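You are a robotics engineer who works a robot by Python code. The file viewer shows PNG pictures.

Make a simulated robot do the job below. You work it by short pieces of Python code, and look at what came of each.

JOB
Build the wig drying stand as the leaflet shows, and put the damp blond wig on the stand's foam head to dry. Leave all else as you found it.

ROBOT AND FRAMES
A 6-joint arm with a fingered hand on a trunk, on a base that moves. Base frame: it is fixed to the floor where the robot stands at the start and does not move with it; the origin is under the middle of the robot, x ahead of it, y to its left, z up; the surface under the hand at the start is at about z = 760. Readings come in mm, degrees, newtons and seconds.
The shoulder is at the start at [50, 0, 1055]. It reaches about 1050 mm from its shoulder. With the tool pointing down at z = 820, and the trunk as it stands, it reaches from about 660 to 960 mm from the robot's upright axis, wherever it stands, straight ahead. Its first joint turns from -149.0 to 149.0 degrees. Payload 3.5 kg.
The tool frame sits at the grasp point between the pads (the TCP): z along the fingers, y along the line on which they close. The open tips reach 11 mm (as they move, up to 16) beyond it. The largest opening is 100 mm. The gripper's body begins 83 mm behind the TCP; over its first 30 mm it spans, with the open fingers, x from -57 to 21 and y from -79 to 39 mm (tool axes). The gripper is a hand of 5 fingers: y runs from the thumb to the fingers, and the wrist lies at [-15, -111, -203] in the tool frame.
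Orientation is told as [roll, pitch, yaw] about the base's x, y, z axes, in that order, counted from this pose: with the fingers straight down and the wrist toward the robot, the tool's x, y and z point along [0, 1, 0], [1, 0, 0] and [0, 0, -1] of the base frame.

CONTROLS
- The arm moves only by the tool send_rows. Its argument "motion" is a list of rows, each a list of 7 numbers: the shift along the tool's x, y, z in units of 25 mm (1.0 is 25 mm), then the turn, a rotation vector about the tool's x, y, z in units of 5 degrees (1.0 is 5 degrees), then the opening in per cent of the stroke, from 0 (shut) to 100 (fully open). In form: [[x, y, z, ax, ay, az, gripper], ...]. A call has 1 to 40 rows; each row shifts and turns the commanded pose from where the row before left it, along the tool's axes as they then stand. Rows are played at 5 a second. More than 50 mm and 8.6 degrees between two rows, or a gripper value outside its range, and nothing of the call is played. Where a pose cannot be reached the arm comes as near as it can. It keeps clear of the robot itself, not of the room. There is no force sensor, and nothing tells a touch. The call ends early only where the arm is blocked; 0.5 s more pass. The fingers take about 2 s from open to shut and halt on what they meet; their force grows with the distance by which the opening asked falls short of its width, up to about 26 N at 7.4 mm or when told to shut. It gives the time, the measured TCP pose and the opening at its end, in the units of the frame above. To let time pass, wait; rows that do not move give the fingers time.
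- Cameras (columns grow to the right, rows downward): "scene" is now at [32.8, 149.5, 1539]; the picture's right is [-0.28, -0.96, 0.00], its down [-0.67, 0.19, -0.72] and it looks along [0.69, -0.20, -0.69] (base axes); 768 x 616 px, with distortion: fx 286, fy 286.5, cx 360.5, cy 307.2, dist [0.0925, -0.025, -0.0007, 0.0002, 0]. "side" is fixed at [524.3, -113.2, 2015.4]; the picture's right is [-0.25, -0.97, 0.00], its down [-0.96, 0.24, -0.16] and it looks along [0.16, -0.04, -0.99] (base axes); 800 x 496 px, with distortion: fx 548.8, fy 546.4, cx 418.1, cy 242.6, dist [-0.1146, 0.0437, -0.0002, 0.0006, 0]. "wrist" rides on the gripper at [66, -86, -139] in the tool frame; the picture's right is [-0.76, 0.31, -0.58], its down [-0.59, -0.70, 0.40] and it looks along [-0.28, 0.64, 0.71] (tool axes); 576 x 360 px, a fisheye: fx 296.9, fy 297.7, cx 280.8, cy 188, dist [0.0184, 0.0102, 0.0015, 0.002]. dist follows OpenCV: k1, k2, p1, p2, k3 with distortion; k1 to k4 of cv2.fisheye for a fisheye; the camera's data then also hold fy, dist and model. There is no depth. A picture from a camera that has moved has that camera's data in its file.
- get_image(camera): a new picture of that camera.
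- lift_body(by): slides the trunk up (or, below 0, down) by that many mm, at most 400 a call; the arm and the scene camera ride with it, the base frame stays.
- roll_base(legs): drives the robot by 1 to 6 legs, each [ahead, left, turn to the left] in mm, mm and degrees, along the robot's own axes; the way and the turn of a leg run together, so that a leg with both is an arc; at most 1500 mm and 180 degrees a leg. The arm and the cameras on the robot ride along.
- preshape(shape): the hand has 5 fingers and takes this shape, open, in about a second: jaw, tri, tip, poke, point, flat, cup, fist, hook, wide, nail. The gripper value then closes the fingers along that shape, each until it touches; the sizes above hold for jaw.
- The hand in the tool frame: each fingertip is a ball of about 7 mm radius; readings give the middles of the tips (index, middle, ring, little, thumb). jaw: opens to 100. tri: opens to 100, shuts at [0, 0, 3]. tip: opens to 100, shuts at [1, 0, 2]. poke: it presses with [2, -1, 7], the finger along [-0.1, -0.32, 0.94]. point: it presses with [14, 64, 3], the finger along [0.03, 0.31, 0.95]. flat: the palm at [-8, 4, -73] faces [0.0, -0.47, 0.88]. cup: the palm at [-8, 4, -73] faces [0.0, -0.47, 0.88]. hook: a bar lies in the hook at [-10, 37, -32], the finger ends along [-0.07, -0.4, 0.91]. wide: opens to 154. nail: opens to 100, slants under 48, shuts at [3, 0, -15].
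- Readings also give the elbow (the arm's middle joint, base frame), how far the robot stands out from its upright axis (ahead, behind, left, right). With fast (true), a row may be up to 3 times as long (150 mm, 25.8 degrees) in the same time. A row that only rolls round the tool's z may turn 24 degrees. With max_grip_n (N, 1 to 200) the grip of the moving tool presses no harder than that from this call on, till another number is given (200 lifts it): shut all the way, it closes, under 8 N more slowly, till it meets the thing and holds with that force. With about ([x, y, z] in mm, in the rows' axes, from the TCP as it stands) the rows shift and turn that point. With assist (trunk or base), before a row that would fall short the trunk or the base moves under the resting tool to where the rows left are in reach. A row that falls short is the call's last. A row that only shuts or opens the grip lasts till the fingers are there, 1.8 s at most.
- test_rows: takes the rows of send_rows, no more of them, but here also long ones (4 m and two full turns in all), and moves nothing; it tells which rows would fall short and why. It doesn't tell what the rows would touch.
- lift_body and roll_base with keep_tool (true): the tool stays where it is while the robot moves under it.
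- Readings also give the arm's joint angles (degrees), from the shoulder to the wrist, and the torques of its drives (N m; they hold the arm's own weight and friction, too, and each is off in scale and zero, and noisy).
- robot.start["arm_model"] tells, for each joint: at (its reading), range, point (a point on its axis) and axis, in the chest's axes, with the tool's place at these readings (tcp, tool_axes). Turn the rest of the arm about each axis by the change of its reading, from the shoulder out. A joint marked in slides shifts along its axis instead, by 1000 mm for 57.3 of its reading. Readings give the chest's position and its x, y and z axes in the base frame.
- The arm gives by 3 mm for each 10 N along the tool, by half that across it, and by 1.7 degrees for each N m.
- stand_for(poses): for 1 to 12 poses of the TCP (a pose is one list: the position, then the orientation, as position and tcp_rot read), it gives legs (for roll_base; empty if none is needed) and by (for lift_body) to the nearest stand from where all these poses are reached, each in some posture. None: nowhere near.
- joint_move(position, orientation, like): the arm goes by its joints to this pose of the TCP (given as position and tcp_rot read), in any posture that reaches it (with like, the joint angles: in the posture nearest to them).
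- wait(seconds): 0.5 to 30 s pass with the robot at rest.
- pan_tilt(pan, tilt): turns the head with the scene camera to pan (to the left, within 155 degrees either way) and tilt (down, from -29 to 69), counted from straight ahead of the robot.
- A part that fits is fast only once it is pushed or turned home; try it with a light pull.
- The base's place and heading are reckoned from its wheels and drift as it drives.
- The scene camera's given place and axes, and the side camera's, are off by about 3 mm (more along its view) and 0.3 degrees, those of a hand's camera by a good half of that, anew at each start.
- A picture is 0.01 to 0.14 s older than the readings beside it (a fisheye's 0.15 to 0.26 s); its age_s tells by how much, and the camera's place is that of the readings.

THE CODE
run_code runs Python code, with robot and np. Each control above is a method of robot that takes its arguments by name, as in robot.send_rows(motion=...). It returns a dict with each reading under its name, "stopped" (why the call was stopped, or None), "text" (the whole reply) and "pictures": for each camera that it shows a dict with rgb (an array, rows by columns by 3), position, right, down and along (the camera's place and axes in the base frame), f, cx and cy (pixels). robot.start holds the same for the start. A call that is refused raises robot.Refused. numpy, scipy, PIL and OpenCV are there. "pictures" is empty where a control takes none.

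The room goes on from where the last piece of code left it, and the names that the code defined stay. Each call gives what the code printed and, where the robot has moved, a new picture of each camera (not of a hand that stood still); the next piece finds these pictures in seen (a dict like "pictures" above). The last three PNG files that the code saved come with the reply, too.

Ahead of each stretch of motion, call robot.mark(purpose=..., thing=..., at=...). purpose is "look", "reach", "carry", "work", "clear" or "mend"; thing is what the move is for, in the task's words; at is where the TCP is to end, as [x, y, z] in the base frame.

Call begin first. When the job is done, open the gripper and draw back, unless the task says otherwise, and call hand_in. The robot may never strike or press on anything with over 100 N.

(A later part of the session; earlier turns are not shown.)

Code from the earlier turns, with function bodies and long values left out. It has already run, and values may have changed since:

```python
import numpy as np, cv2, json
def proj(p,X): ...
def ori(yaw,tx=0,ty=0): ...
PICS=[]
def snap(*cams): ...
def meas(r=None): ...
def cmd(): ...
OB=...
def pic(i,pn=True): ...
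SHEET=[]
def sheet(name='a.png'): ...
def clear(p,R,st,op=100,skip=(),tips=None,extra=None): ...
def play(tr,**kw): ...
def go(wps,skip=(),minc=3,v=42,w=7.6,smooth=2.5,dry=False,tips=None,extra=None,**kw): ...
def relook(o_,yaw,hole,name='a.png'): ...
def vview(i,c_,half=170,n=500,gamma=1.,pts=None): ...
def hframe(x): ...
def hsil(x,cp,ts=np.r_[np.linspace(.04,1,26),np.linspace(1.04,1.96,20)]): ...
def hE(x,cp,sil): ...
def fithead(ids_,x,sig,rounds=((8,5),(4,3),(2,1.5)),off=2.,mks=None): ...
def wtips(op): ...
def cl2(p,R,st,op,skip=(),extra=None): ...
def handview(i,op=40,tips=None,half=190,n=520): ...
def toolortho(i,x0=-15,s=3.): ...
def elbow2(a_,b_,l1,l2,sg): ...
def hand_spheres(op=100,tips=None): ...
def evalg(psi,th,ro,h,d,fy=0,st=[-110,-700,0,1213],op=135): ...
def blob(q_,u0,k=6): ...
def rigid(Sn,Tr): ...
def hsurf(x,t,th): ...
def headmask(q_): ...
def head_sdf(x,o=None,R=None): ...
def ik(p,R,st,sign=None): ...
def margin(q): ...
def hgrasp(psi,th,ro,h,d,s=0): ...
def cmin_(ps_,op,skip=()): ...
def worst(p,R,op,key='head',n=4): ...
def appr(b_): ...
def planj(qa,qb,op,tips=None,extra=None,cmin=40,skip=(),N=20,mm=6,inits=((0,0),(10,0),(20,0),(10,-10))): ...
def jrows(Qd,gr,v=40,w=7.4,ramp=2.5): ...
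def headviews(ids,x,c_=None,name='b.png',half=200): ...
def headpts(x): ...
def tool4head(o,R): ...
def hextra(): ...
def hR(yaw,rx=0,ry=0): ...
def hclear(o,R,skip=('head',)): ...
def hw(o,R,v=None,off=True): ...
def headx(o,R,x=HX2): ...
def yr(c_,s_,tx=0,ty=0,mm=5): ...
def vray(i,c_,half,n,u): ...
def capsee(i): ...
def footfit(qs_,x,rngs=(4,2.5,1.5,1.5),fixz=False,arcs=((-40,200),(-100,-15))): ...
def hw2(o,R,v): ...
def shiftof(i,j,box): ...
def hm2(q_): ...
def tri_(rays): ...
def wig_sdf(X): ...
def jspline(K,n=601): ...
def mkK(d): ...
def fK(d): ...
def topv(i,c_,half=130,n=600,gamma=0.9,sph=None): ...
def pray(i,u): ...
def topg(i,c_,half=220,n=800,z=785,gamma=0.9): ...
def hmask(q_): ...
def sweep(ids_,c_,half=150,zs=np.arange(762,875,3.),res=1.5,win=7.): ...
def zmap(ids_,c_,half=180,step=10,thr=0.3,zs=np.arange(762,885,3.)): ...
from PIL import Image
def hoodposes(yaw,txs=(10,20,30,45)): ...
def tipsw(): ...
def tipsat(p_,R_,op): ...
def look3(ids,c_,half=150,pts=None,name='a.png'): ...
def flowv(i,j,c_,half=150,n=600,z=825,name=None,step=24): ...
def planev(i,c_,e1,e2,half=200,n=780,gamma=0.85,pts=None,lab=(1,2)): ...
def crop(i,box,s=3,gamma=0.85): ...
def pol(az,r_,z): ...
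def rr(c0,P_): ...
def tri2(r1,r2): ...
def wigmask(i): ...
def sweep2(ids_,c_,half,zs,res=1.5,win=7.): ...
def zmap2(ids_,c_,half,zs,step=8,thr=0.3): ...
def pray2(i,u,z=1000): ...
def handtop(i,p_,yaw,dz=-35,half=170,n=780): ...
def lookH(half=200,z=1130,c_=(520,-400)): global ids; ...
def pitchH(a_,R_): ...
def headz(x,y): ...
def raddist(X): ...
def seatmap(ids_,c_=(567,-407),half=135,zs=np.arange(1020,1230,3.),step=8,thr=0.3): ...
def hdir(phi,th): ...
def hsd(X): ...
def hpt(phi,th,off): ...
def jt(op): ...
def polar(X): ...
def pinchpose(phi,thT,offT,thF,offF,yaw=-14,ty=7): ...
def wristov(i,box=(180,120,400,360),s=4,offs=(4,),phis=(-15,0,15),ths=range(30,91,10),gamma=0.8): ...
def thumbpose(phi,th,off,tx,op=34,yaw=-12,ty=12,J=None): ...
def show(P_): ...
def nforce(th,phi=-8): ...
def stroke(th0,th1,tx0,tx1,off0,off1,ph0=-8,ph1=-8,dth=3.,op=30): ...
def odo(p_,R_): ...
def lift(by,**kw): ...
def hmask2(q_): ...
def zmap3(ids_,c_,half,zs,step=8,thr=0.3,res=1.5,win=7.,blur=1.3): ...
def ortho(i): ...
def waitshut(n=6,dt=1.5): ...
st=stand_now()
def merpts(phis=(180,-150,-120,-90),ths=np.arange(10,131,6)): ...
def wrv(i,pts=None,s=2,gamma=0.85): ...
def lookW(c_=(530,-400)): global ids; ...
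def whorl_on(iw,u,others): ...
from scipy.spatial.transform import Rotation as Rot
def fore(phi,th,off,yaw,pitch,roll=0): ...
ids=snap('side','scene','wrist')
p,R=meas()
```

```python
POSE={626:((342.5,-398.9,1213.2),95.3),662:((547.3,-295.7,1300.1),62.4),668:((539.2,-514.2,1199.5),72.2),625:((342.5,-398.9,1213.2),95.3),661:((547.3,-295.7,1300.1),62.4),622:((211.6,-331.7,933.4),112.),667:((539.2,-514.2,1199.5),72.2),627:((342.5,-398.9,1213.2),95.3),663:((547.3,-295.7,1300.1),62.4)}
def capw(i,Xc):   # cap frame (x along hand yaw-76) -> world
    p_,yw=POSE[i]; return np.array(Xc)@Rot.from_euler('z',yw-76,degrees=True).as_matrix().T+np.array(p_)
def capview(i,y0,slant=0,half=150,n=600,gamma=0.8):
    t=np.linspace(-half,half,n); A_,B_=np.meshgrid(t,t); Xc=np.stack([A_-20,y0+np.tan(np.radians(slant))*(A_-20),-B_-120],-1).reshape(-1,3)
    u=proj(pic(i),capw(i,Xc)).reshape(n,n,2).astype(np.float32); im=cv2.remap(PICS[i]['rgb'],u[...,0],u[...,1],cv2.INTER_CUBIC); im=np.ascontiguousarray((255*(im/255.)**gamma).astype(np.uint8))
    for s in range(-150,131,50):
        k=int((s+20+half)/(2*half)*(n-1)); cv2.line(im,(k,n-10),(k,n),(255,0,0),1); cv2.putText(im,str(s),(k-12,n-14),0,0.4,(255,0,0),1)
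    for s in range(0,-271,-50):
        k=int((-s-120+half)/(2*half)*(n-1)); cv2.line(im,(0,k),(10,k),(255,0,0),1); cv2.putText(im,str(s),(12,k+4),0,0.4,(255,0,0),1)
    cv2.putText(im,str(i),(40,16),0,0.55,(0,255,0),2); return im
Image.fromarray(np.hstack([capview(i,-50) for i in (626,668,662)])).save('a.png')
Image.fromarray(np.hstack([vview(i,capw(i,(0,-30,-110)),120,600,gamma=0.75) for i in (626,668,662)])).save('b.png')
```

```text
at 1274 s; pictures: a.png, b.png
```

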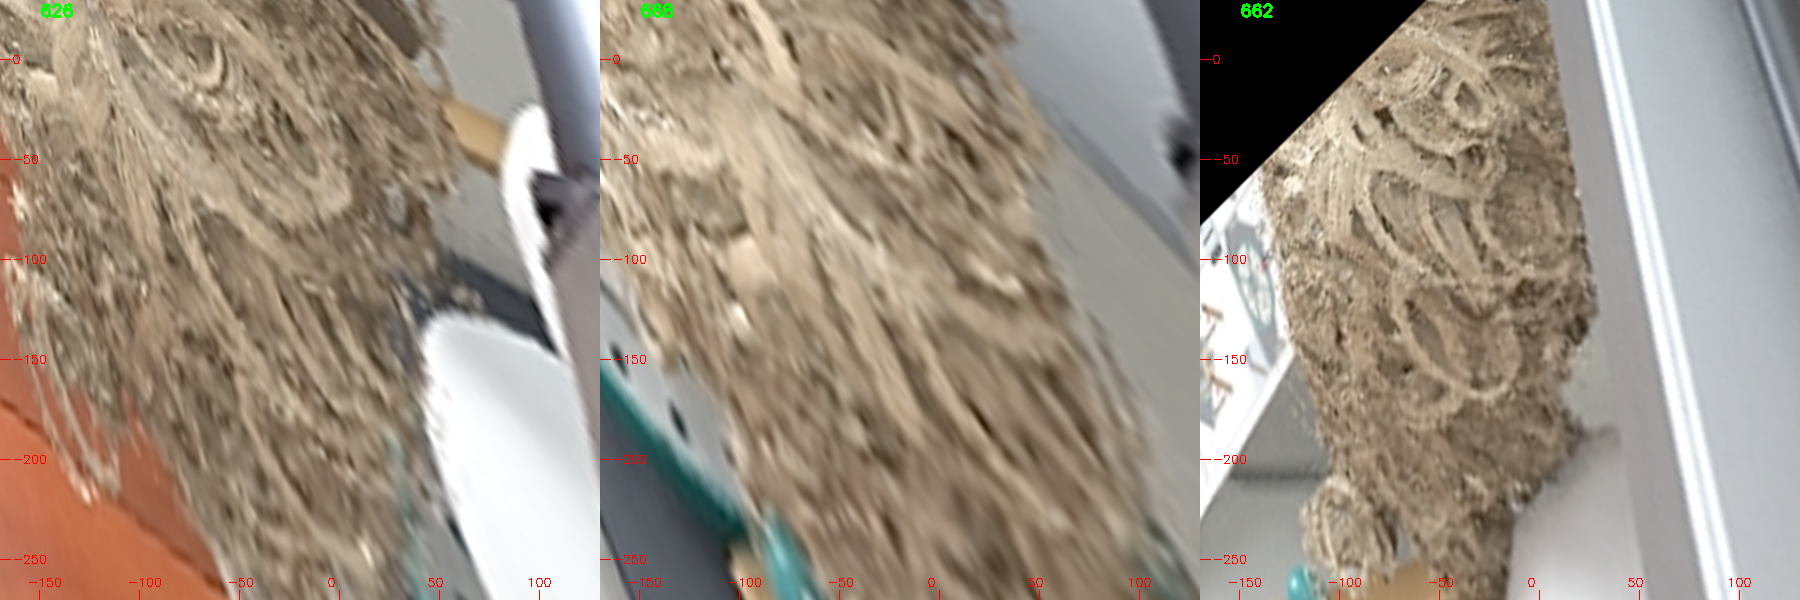

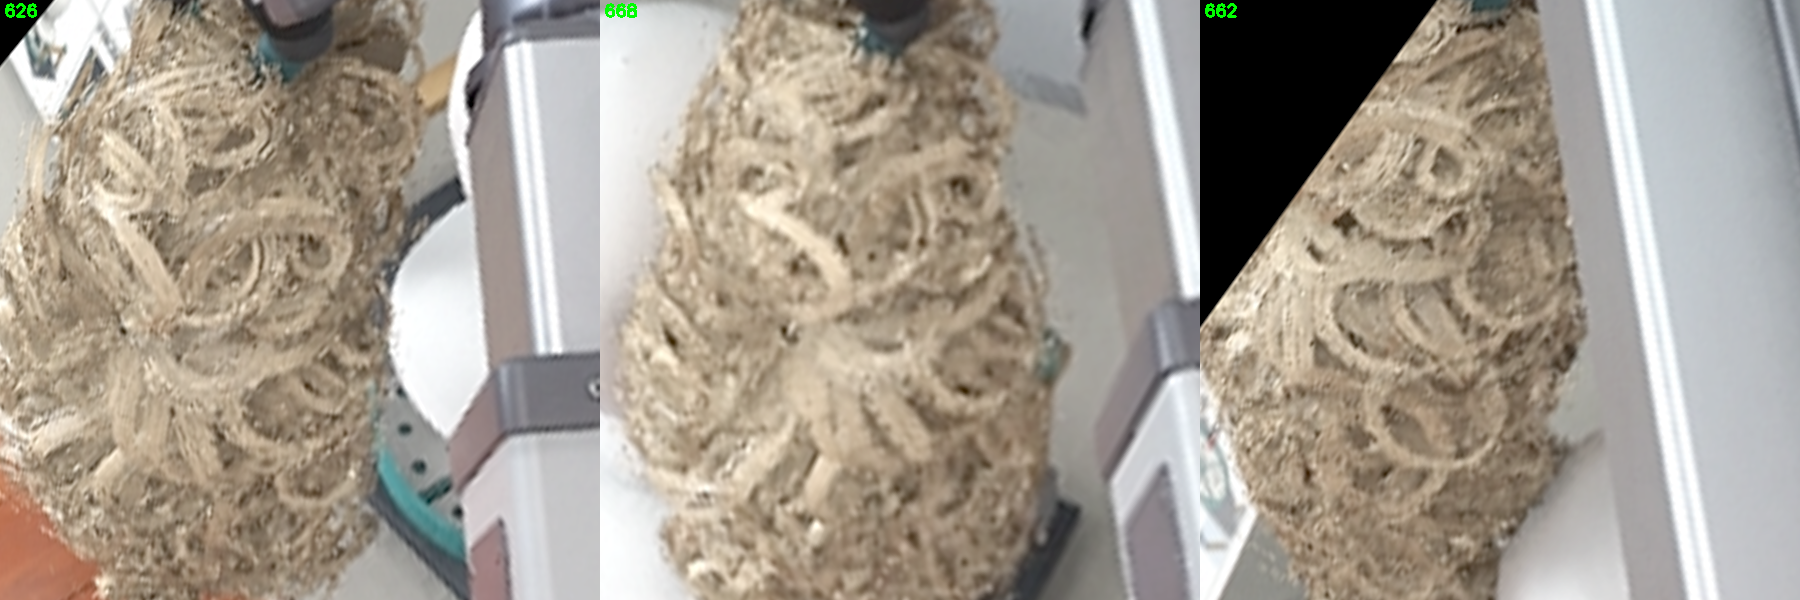

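```python
print({k:(v if not hasattr(v,'shape') else v.shape) for k,v in OB.items()}.keys())
WPS=[((560,-550,1238),ori(68,0,4),0,14),((690,-580,1238),ori(45,0,2),0,24),((800,-565,1180),ori(12,0,0),0,24),((815,-560,1060),ori(-12,0,0),0,22),((815,-558,1010),ori(-14,0,0),0,12)]
tr=go(WPS,skip=('wig',),dry=True)
for z in (950,900,850,820):
    print(z,round(margin(ik(np.array([815,-550,z]),ori(-14,0,0),st)[0])),{k:round(v) for k,v in clear(np.array([815,-550,z]),ori(-14,0,0),st,60,('wig',),None,None).items() if v<90})
```

```text
dict_keys(['table', 'table2', 'wall', 'leaflet', 'leaflet2', 'head', 'wig', 'struts', 'tray', 'sockets', 'towel', 'column', 'spk2', 'rest', 'postFL', 'postBL', 'postBR', 'postFR', 'railR', 'railL', 'capFR', 'capBL', 'capFL', 'tray2', 'boxes2', 'capBR', 'floor', 'legs'])
rows 29 margin 23.6 jump 7 qmin [-32.  90.   0.   4. -28. -85. -35.] qmax [-24. 114.   0.  13.  25. -65.  51.] {'head': 50}
950 32 {'head': 44}
900 30 {'head': 44, 'railR': 83, 'capBR': 83}
850 27 {'table': 78, 'head': 44, 'postBR': 65, 'railR': 58, 'capBR': 52}
820 24 {'table': 48, 'head': 44, 'postBR': 48, 'railR': 40, 'capBR': 36}
at 1274 s; pictures: none, as the robot has not moved
```

```python
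robot.mark(purpose='mend',thing='damp blond wig (lay it down to free its right locks)',at=[822,-555,840])
WPS=[((560,-550,1238),ori(68,0,4),0,14),((690,-580,1238),ori(45,0,2),0,24),((805,-570,1180),ori(14,0,0),0,24),((822,-570,1060),ori(-8,0,0),0,22),((822,-565,1000),ori(-10,0,0),0,12),((822,-550,905),ori(-10,0,0),0,10)]
r=go(WPS,skip=('wig',))
def lookT(c_=(810,-550),z=820,half=190):
    global ids
    ids=snap('side','scene','wrist'); print(tipsw().round(0).tolist())
    SHEET.clear(); SHEET.append(topg(ids['side'],c_,half,780,z=z,gamma=0.9)); SHEET.append(vview(ids['scene'],(*c_,z),half,780,gamma=0.85)); sheet('a.png')
    Image.fromarray(wrv(ids['wrist'])).save('b.png')
lookT()
```

```text
rows 39 margin 23.6 jump 6 qmin [-32.  82.   0.   4. -29. -85. -35.] qmax [-24. 114.   0.  14.  25. -56.  52.] {'head': 54}
t 1284.4 at [ 826.3 -549.9  905.2] err [4.3 0.1 0.2] rerr [-0.31 -0.05  0.2 ] w 2.5 F [-0.6 -0.2  0.3] t6 0.08
pics {'side': 670, 'scene': 671, 'wrist': 672}
[[833.0, -544.0, 903.0], [836.0, -563.0, 900.0], [826.0, -578.0, 903.0], [823.0, -592.0, 917.0], [819.0, -556.0, 904.0]]
at 1285 s; pictures: scene, wrist, side, a.png, b.png
```

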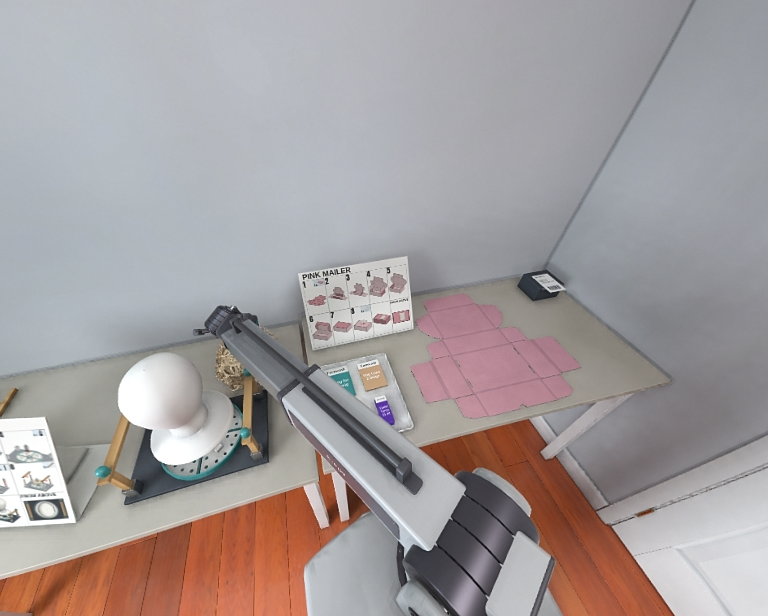

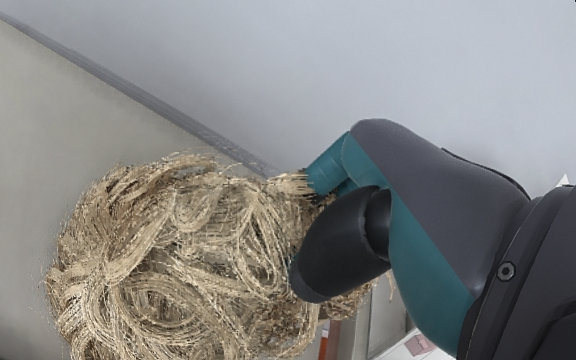

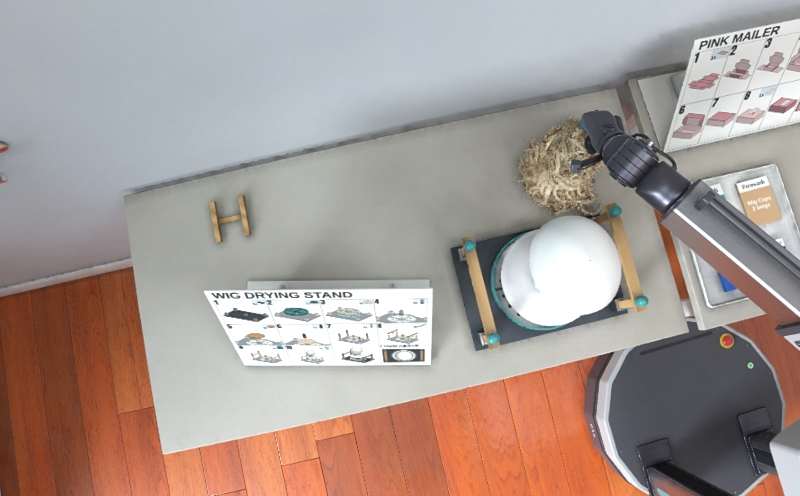

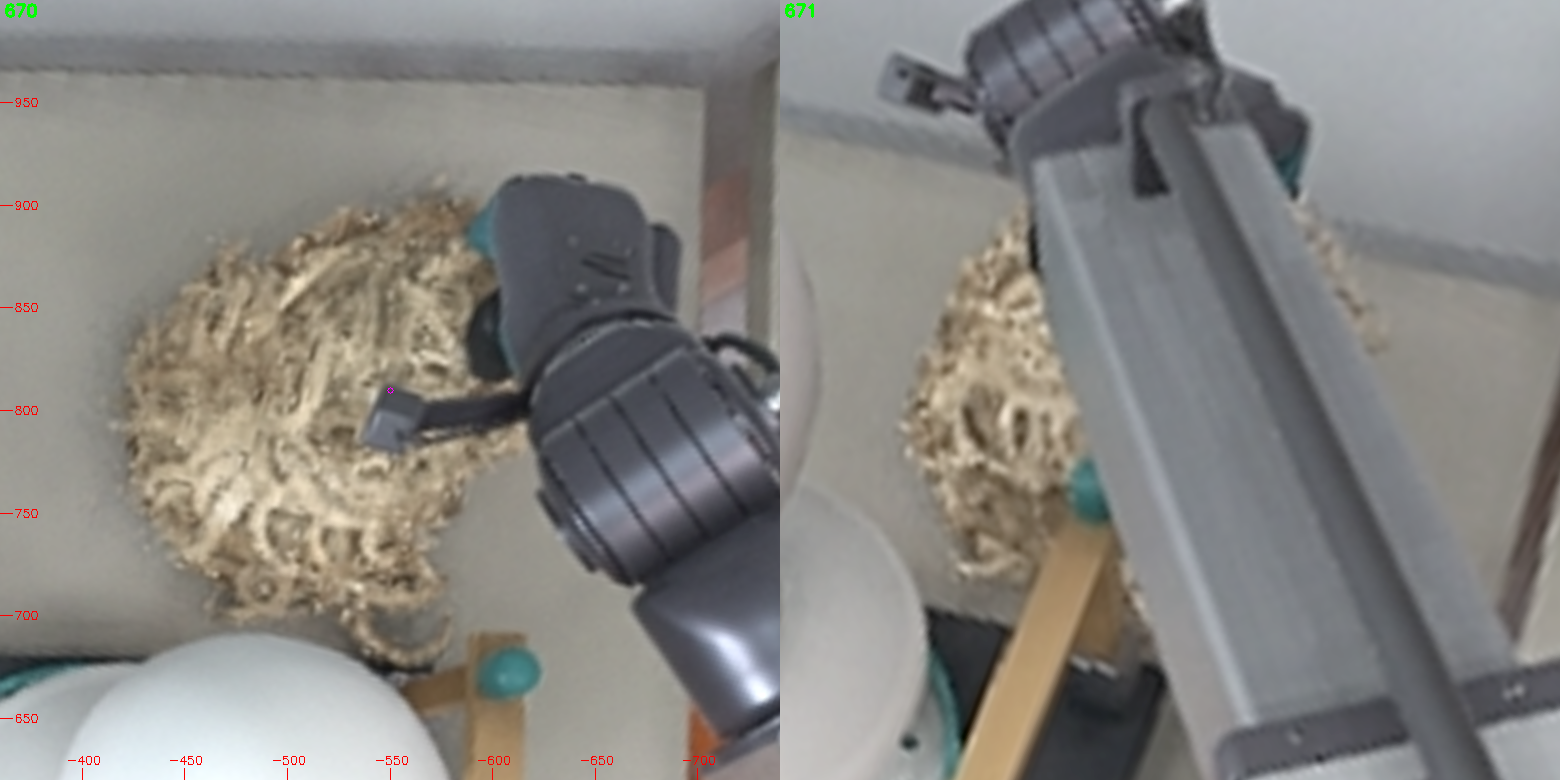

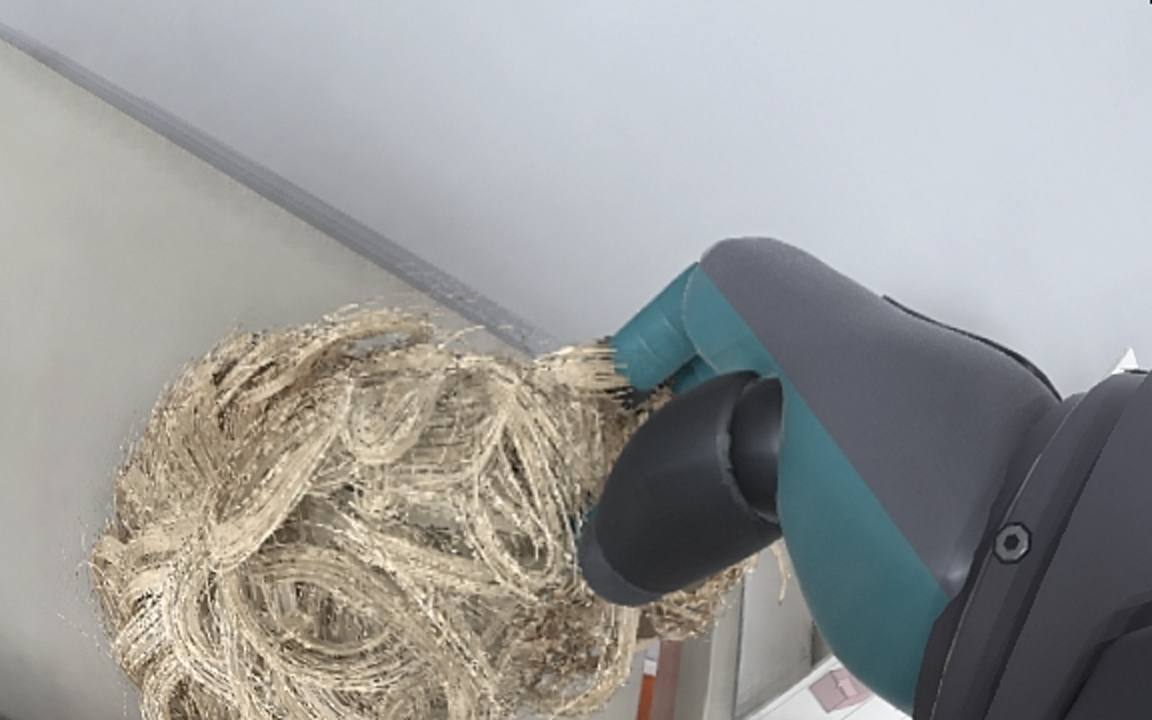

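```python
p,R=cmd()
r=play([(p+[0,0,-5*k],R,5*k) for k in range(1,9)])
lookT()
```

```text
t 1286.6 at [ 825.1 -549.8  864.7] err [ 3.1  0.2 -0.3] rerr [-0.31 -0.05  0.2 ] w 52.8 F [-0.9 -0.3  0.6] t6 0.03
pics {'side': 673, 'scene': 674, 'wrist': 675}
[[858.0, -549.0, 860.0], [856.0, -567.0, 861.0], [852.0, -583.0, 865.0], [851.0, -597.0, 878.0], [792.0, -544.0, 862.0]]
at 1287 s; pictures: scene, wrist, side, a.png, b.png
```

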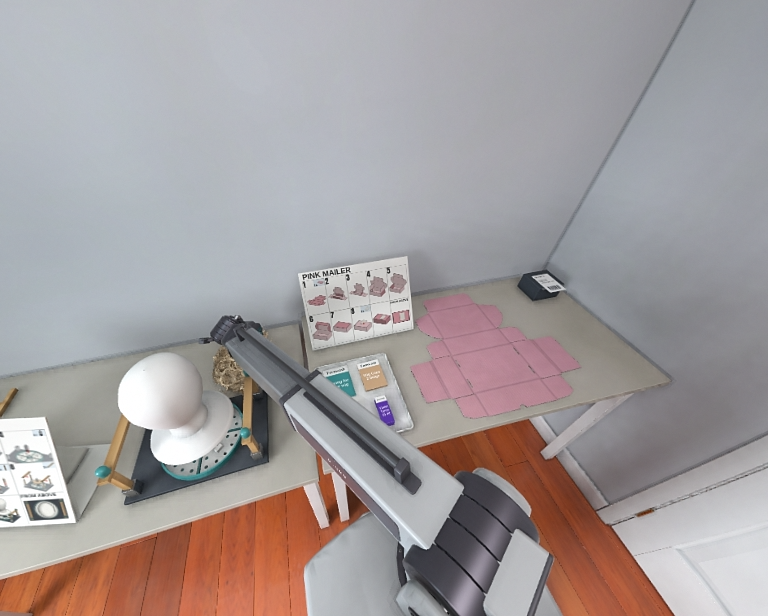

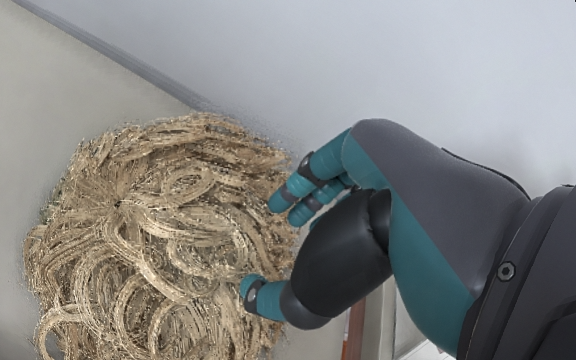

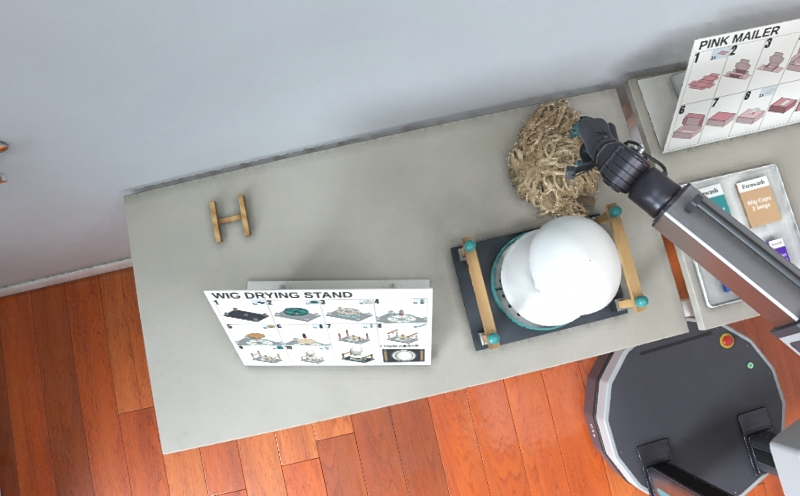

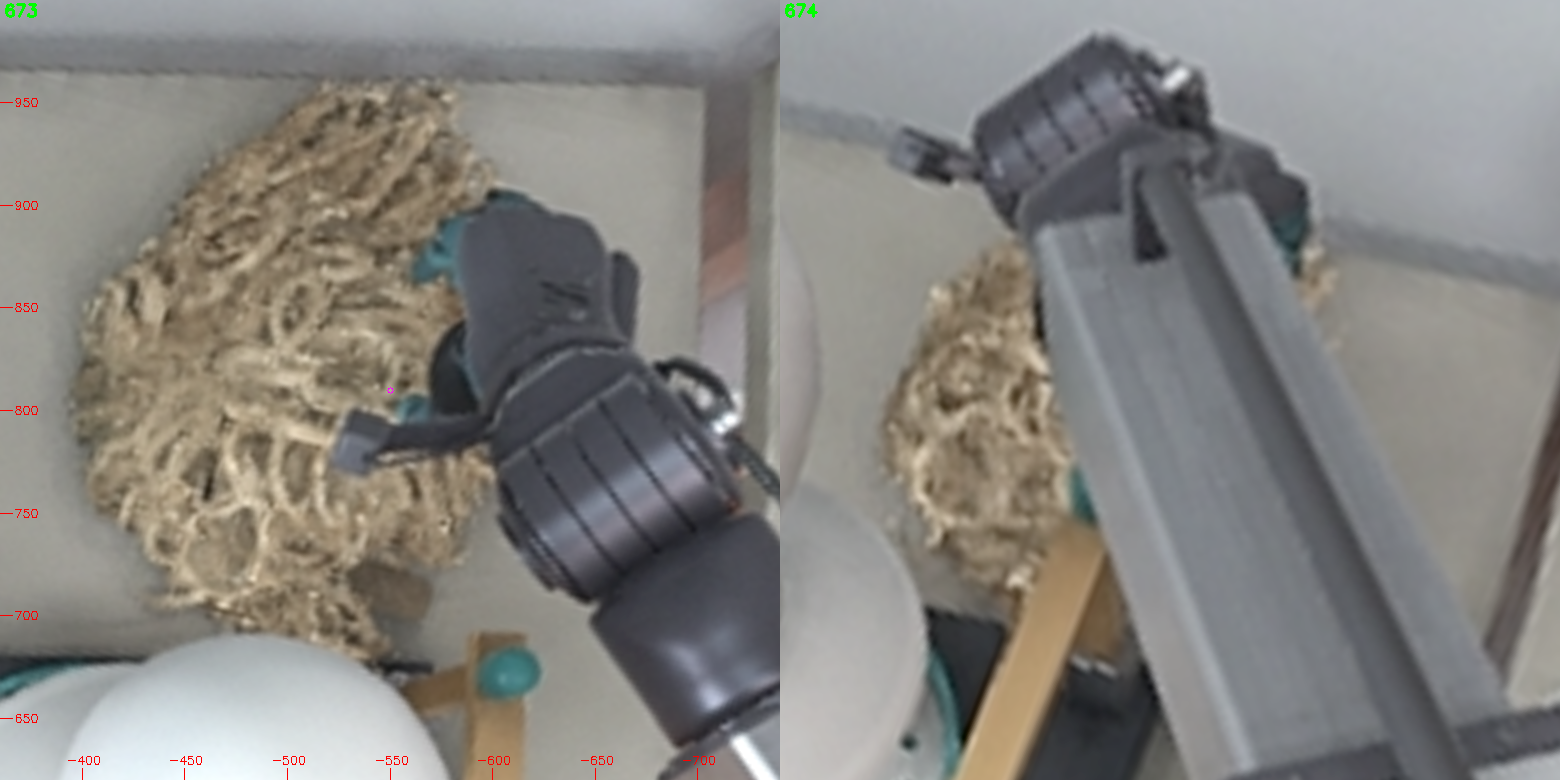

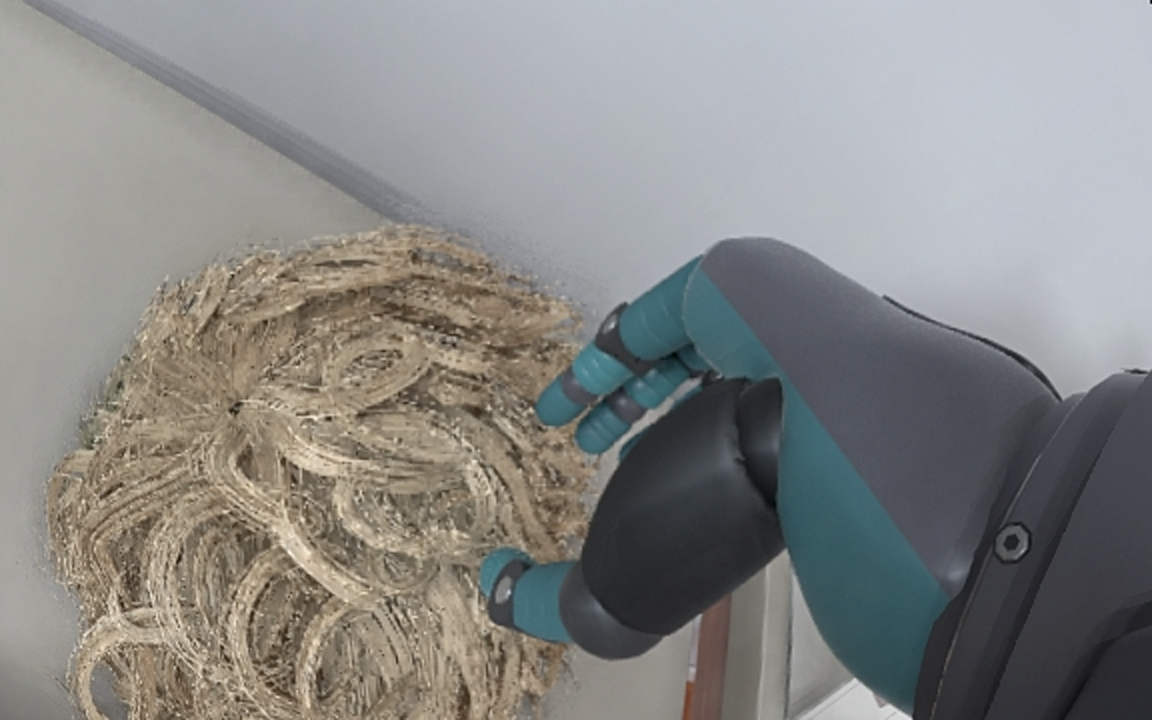

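```python
for i in (526,532,538,541): 
    print(i,PICS[i]['tcp'],PICS[i]['rpy'],PICS[i]['tips'].round(0).tolist(),PICS[i]['base'])
Rg=ori(-96,27,0); print(Rg.round(2)); print(ori(-96,0,10).round(2))
tr=go([((825,-590,915),ori(-35,8,0),55,18),((822,-665,905),ori(-92,27,0),69,18)],skip=('wig',),dry=True)
```

```text
526 [ 813.4 -603.7  826.2] [ -0.5  62.  -95. ] [[6.0, 39.0, 4.0], [-10.0, 40.0, 4.0], [-29.0, 40.0, 0.0], [-42.0, 41.0, -15.0], [-0.0, -41.0, 4.0]] [   45.9 -1007.8     2.9]
532 [ 815.3 -572.3  829.5] [ -0.5  62.  -95. ] [[6.0, 39.0, 4.0], [-10.0, 40.0, 4.0], [-29.0, 40.0, 0.0], [-42.0, 41.0, -15.0], [-0.0, -41.0, 4.0]] [   45.9 -1007.8     2.9]
538 [ 797.2 -540.5  811.3] [  4.   27.  -95.7] [[6.0, 59.0, -2.0], [-11.0, 61.0, 2.0], [-27.0, 61.0, -2.0], [-43.0, 56.0, -23.0], [0.0, -61.0, 1.0]] [  76.1 -941.3    3.1]
541 [ 797.4 -540.5  811.2] [  4.1  27.  -95.4] [[6.0, 34.0, 4.0], [-12.0, -1.0, 3.0], [-27.0, 14.0, -1.0], [-43.0, 16.0, -11.0], [8.0, 10.0, -5.0]] [  76.1 -941.3    3.1]
[[ 0.99 -0.09  0.05]
 [-0.1  -0.89  0.45]
 [ 0.   -0.45 -0.89]]
[[ 0.98 -0.1   0.17]
 [-0.1  -0.99 -0.02]
 [ 0.17  0.   -0.98]]
rows 15 margin 17.1 jump 5 qmin [-30.  79.   0.  14. -30. -88.  54.] qmax [-19.  84.   0.  16.  -9. -54. 112.] {'leaflet2': 41, 'head': 55, 'capBR': 69}
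at 1287 s; pictures: none, as the robot has not moved
```

```python
robot.mark(purpose='reach',thing='damp blond wig (front of its cap)',at=[815,-540,811])
r=go([((825,-590,915),ori(-35,8,0),55,18),((822,-660,900),ori(-92,27,0),69,18)],skip=('wig',))
lookT((815,-530),810,180)
```

```text
rows 15 margin 16.4 jump 5 qmin [-30.  79.   0.  14. -30. -88.  54.] qmax [-19.  84.   0.  16.  -9. -54. 113.] {'leaflet2': 44, 'head': 55, 'capBR': 69}
t 1289.8 at [ 825.1 -659.8  901.4] err [3.1 0.2 1.4] rerr [-0.29  0.37  0.08] w 107.1 F [ 0.4 -0.  -0.1] t6 -0.03
pics {'side': 676, 'scene': 677, 'wrist': 678}
[[829.0, -713.0, 877.0], [812.0, -712.0, 873.0], [795.0, -714.0, 877.0], [780.0, -719.0, 897.0], [826.0, -604.0, 928.0]]
at 1290 s; pictures: scene, wrist, side, a.png, b.png
```

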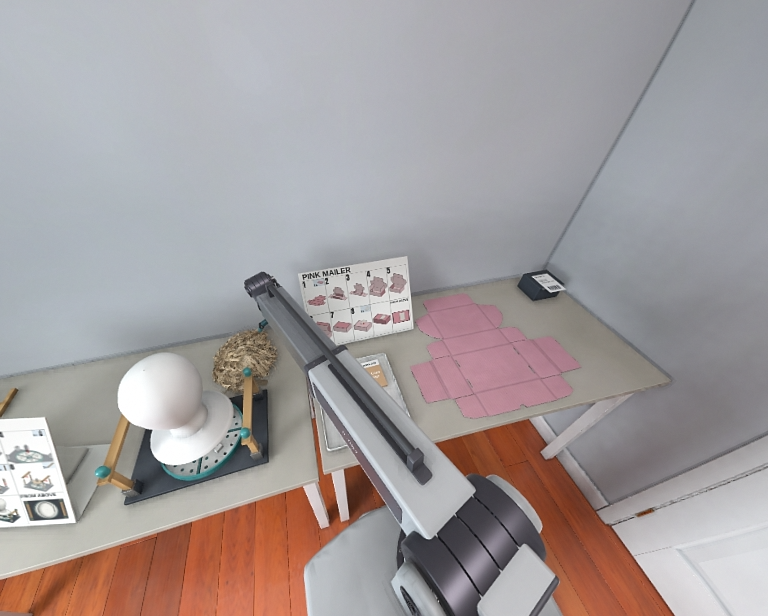

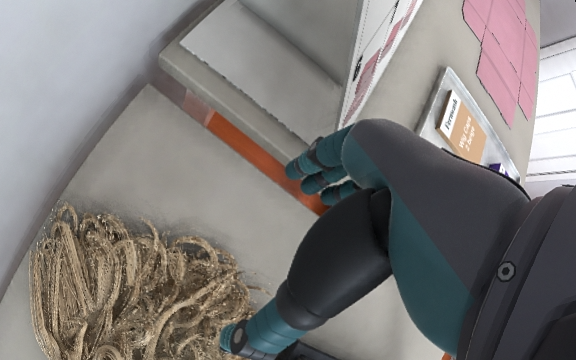

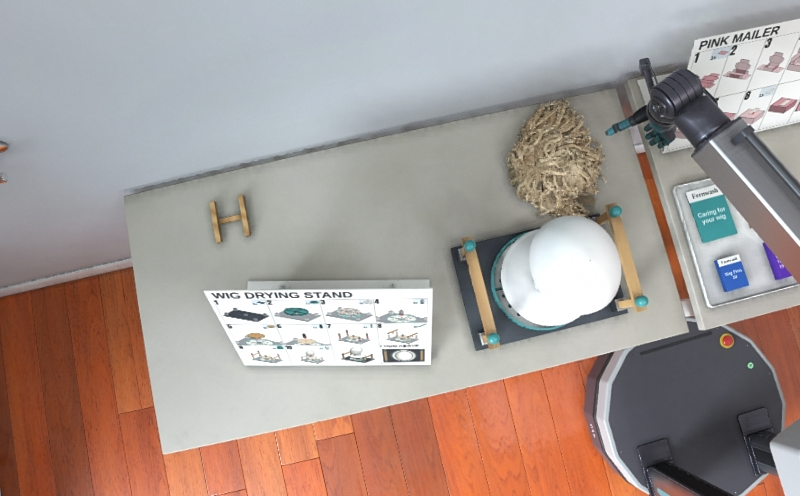

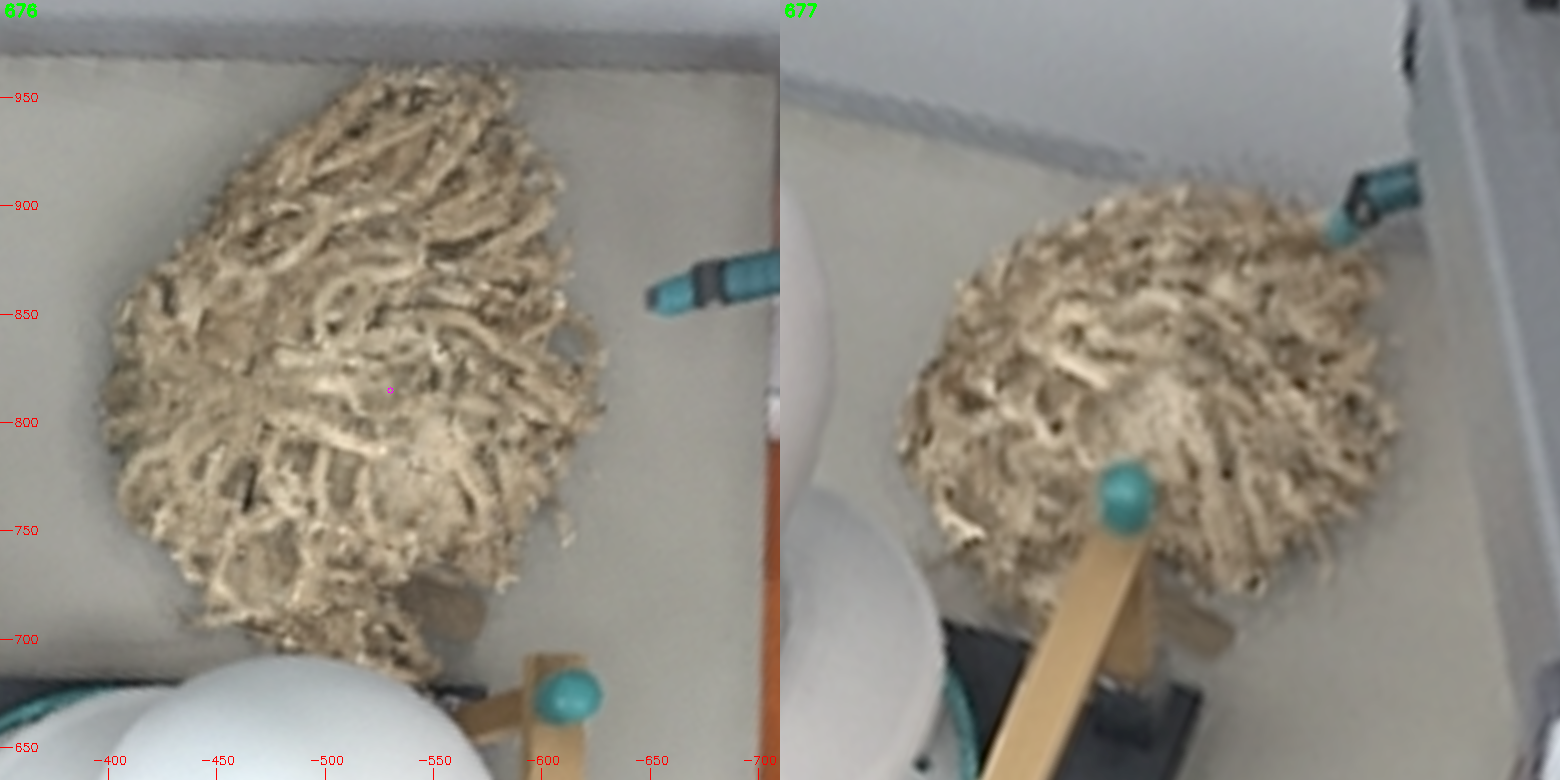

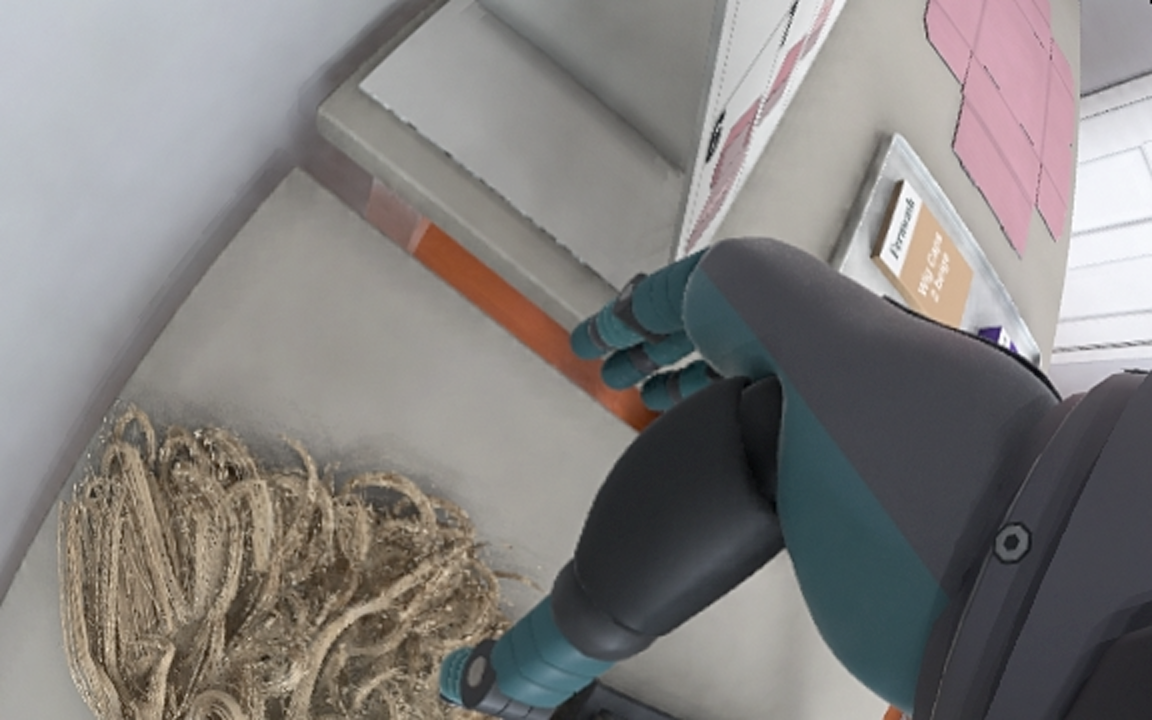

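```python
print('now'); Z,Cf,t=zmap3([676,677,675],(815,-520),130,np.arange(762,900,2.),step=8)
Z,Cf,t=zmap3([676,675],(815,-520),130,np.arange(762,900,2.),step=8)
Z,Cf,t=zmap3([676,678],(815,-520),130,np.arange(762,900,2.),step=8)
cs=np.array(pic(676)['position'])
print(tri_([rr(cs,(812,-462,810)),pray2(675,(117,204))]))
def tipsof(i):
    q=PICS[i]; return q['tips']
A_=np.hstack([topg(i,(815,-530),170,520,z=810,gamma=0.85) for i in (535,538,676)])
Image.fromarray(A_).save('a.png')
```

```text
04 -516 -529 -541 -553 -565 -577 -589 -601 -613 -625 -637 -650
  938    .    .    .    .    .    .    .    .    .    .    .    .    .    .  762  762    .    .    .    .    .    .
  926    .    .    .    .    .    .    .  762    .    .    .    .    .  822    .    .    .    .    .    .    .    .
  914    .    .    .    .    .    .    .  820    .    .  836  778  776  822    .    .    .    .    .    .    .    .
  902    .    .    .    .    .  798    .    .    .    .  838  778  778  822  816    .    .    .    .    .    .    .
  890    .    .    .    .    .  798    .    .  788    .  832  834  824  822    .    .    .    .    .    .    .    .
  878    .    .    .    .    .    .    .    .  788    .    .    .    .    .    .    .  802    .    .    .    .    .
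  866    .    .    .  790    .    .  850  852    .    .    .    .    .    .    .    .  800  800    .  766    .    .
  854    .    .    .  826  830    .  850  850    .  856  858    .  844    .    .    .  800    .    .    .    .    .
  842    .    .    .  824  826    .  846    .    .  856  854  850  846    .    .  808  798    .    .    .    .    .
  830    .    .  818  822  826    .    .    .  786  856  854  852    .    .    .    .    .    .    .    .    .    .
  818    .    .  788    .    .    .    .  792  784    .  856  858    .    .    .    .    .    .    .    .    .    .
  805    .    .    .    .    .    .  850  856  858    .  860  860    .    .  762    .    .    .    .    .    .    .
  793    .    .    .    .    .    .  850  850  854  858  862  860  840  806    .  762    .    .    .    .    .    .
  781    .    .    .    .    .  852  852  852  854  854  856  848  840  818  820  764  762  802    .    .    .    .
  769    .    .    .    .    .  856  854  854  854  852  850  830  834  828  822  768  766    .    .    .    .    .
  757    .    .    .    .  838  838  858  856  854  852    .    .  832  828  826    .    .    .    .    .    .    .
  745    .    .    .    .    .  836  836  856  852  850    .    .    .    .    .    .    .    .    .    .    .    .
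  733    .    .    .    .    .    .  830  830    .    .    .    .    .    .    .    .    .    .    .    .    .    .
  721    .    .    .    .    .    .    .    .    .    .    .    .    .    .    .    .    .    .    .    .    .    .
  709    .    .    .    .    .    .    .    .    .    .    .    .    .    .    .    .    .    .    .    .    .    .
  697    .    .    .    .    .    .    .    .    .    .    .    .    .    .    .    .    .    .    .    .    .    .
  685    .    .    .    .    .    .    .    .    .    .    .    .    .    .    .    .    .    .    .    .    .    .
      -396 -408 -420 -432 -444 -456 -468 -480 -492 -504 -516 -529 -541 -553 -565 -577 -589 -601 -613 -625 -637 -650
  938    .    .    .    .    .    .    .    .    .  790  808  780  774  772  764    .    .    .    .    .    .    .
  926    .    .    .    .    .    .    .    .  798  814  778  776  776  818  820    .    .    .    .    .    .    .
  914    .    .    .    .    .    .    .  808  814  776  776  776  778  822  814    .    .    .    .    .    .    .
  902    .    .    .    .    .  800  798  810  836  838  780  778  778  822  816    .    .    .    .    .    .    .
  890    .    .    .    .    .  800  800  796  790  832  830  832  828  824    .    .  788    .    .    .    .    .
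  878    .    .    .    .    .    .    .    .  792  832  830  866    .    .    .    .  794    .    .    .    .    .
  866    .    .  788  788  762  810  850  852    .  806    .  872    .    .    .    .  794  788  782    .    .    .
  854    .    .    .  790  832    .  850  852  850  854  854  762  840  838    .    .  798    .    .    .    .    .
  842    .    .    .  826  828  848  848    .  774  762  850  848    .    .    .  806  802  796    .    .    .    .
  830    .    .    .  824  826    .  842    .  772  762  850  844  836    .    .    .    .    .    .    .    .    .
  818    .    .    .    .  770  830  844  846  844    .  850  848  844    .    .    .    .    .    .    .    .    .
  805    .    .    .    .  818  830  846  850  854  860  864  856    .  774  764  762    .    .    .    .    .    .
  793    .    .    .    .  790  858  852  854  862  872  868  832  816  804  784  762    .    .    .    .    .    .
  781    .    .    .    .  790  790  854  858  866  860  850  850  834  818  800  792  796  790  776    .    .    .
  769    .    .    .    .    .  854  856  860  862  862  852  866  802  814  802  798  794  784  766  762    .    .
  757    .    .    .    .  840  856  856  858  860  864    .    .  806  810  804  800    .    .    .    .    .    .
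  745    .    .    .    .    .  836  854  852  852  862    .    .    .    .    .    .    .    .    .    .    .    .
  733    .    .    .    .    .  822  822  836    .    .    .    .    .    .    .    .    .    .    .    .    .    .
  721    .    .    .    .    .    .    .    .    .    .    .    .    .    .    .    .    .    .    .    .    .    .
  709    .    .    .    .    .    .    .    .    .    .    .    .    .    .    .    .    .    .    .    .    .    .
  697    .    .    .    .    .    .    .    .    .    .    .    .    .    .    .    .    .    .    .    .    .    .
  685    .    .    .    .    .    .    .    .    .    .    .    .    .    .    .    .    .    .    .    .    .    .
      -396 -408 -420 -432 -444 -456 -468 -480 -492 -504 -516 -529 -541 -553 -565 -577 -589 -601 -613 -625 -637 -650
  938    .    .    .    .    .    .    .  774  770  818  814  812  826  820  814  810    .    .    .    .    .    .
  926    .    .    .    .    .    .    .  780  822  822  820  816  818  818  814  816    .    .    .    .    .    .
  914    .    .    .    .    .    .    .  820  822  824  822  824  822  822  814  810    .    .    .    .    .    .
  902    .    .    .    .    .  764    .  826  832  854  798  826  826  824  822  812  814  816    .    .    .    .
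  890    .    .    .    .    .    .    .    .    .  812  814  804  826  820  818  824  818  814    .    .    .    .
  878    .    .    .    .    .    .    .    .    .  816    .    .  824  816  814  818  808  814    .    .    .    .
  866    .    .    .    .    .    .    .    .    .    .    .  854    .  824  816  768  798  794    .    .    .    .
  854    .    .    .    .    .    .    .    .    .  808  772  798    .    .  874  804  800    .    .    .    .    .
  842    .    .    .    .    .    .    .    .    .    .  822  820  808  856  822  820  798  792  806    .    .    .
  830    .    .    .    .    .    .    .    .    .    .  762  816  810  794  856  818  794  774  774    .    .    .
  818    .    .    .    .    .    .    .    .    .  776  766    .  808  808  800  778  778  806  774    .    .    .
  805    .    .    .    .    .    .    .    .    .    .  770  770  768    .    .  776  848  806  810  768    .    .
  793    .    .    .    .    .    .    .    .    .    .  770  770  770    .    .  774    .  806  808    .    .    .
  781    .    .    .    .    .    .    .    .    .    .    .    .    .    .  772  788  806  802    .    .    .    .
  769    .    .    .    .    .    .    .    .    .    .    .    .    .    .    .    .    .    .    .    .    .    .
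  757    .    .    .    .    .    .    .    .    .    .    .    .    .    .    .    .    .    .    .    .    .    .
  745    .    .    .    .    .    .    .    .    .    .    .    .    .    .    .    .    .    .    .    .    .    .
  733    .    .    .    .    .    .    .    .    .    .    .    .    .    .    .    .    .    .    .    .    .    .
  721    .    .    .    .    .    .    .    .    .    .    .    .    .    .    .    .    .    .    .    .    .    .
  709    .    .    .    .    .    .    .    .    .    .    .    .    .    .    .    .    .    .    .    .    .    .
  697    .    .    .    .    .    .    .    .    .    .    .    .    .    .    .    .    .    .    .    .    .    .
  685    .    .    .    .    .    .    .    .    .    .    .    .    .    .    .    .    .    .    .    .    .    .
(array([ 811.45, -457.95,  832.09]), [5.0, 5.0])
at 1290 s; pictures: a.png
```

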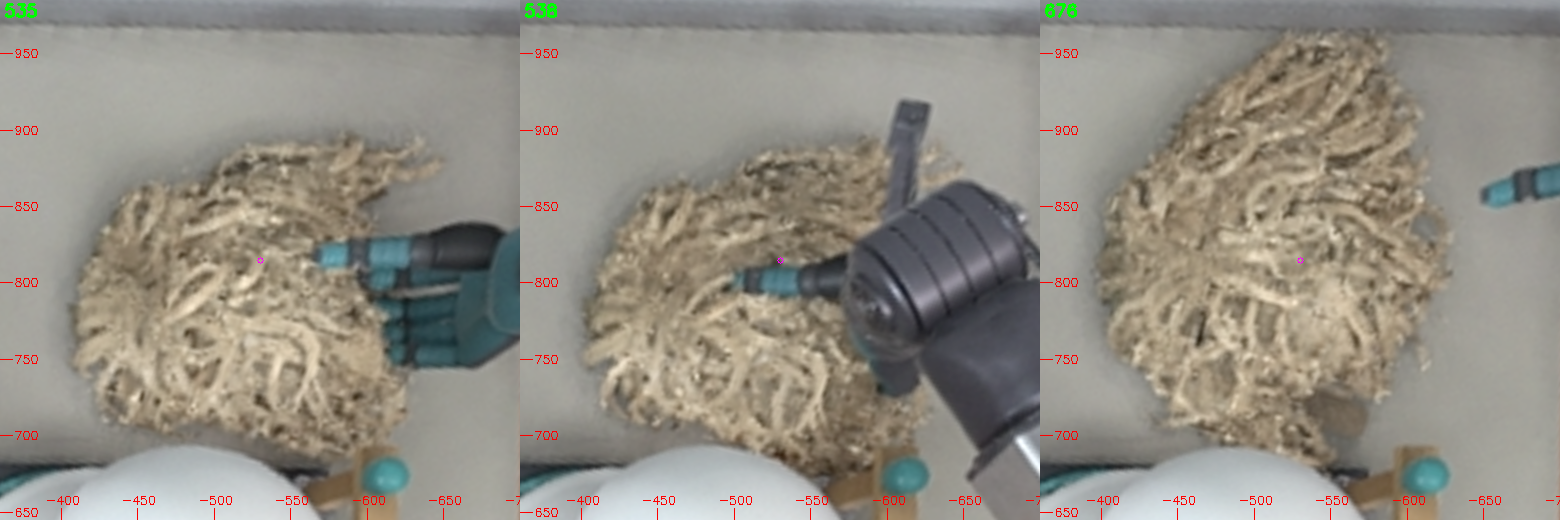

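```python
def fpose(tip,tx,op,yaw=-92,ty=0):
    R_=ori(yaw,tx,ty); J=jt(op); return np.array(tip,float)-R_@J[1],R_,op/1.54
for tip,tx in [((806,-645,800),40),((806,-622,780),40),((806,-596,779),38),((806,-594,780),24)]:
    p_,R_,gp=fpose(tip,tx,106); print(p_.round(0),tipsat(p_,R_,106).round(0).tolist(),round(margin(ik(p_,R_,st)[0])),{k:round(v) for k,v in clear(p_,R_,st,106,('wig',),None,None).items() if v<60})
```

```text
[ 819. -602.  842.] [[823.0, -648.0, 805.0], [805.0, -646.0, 802.0], [789.0, -648.0, 804.0], [773.0, -657.0, 823.0], [821.0, -555.0, 880.0]] 15 {'table': 32}
[ 819. -579.  822.] [[823.0, -625.0, 785.0], [805.0, -623.0, 782.0], [789.0, -625.0, 784.0], [773.0, -634.0, 803.0], [821.0, -532.0, 860.0]] 10 {'table': 12}
[ 819. -552.  819.] [[823.0, -599.0, 784.0], [805.0, -597.0, 781.0], [789.0, -599.0, 783.0], [773.0, -607.0, 803.0], [821.0, -503.0, 856.0]] 6 {'table': 11}
[ 819. -541.  808.] [[824.0, -595.0, 786.0], [805.0, -595.0, 782.0], [789.0, -595.0, 785.0], [773.0, -599.0, 806.0], [821.0, -485.0, 832.0]] -5 {'table': 12}
at 1290 s; pictures: none, as the robot has not moved
```

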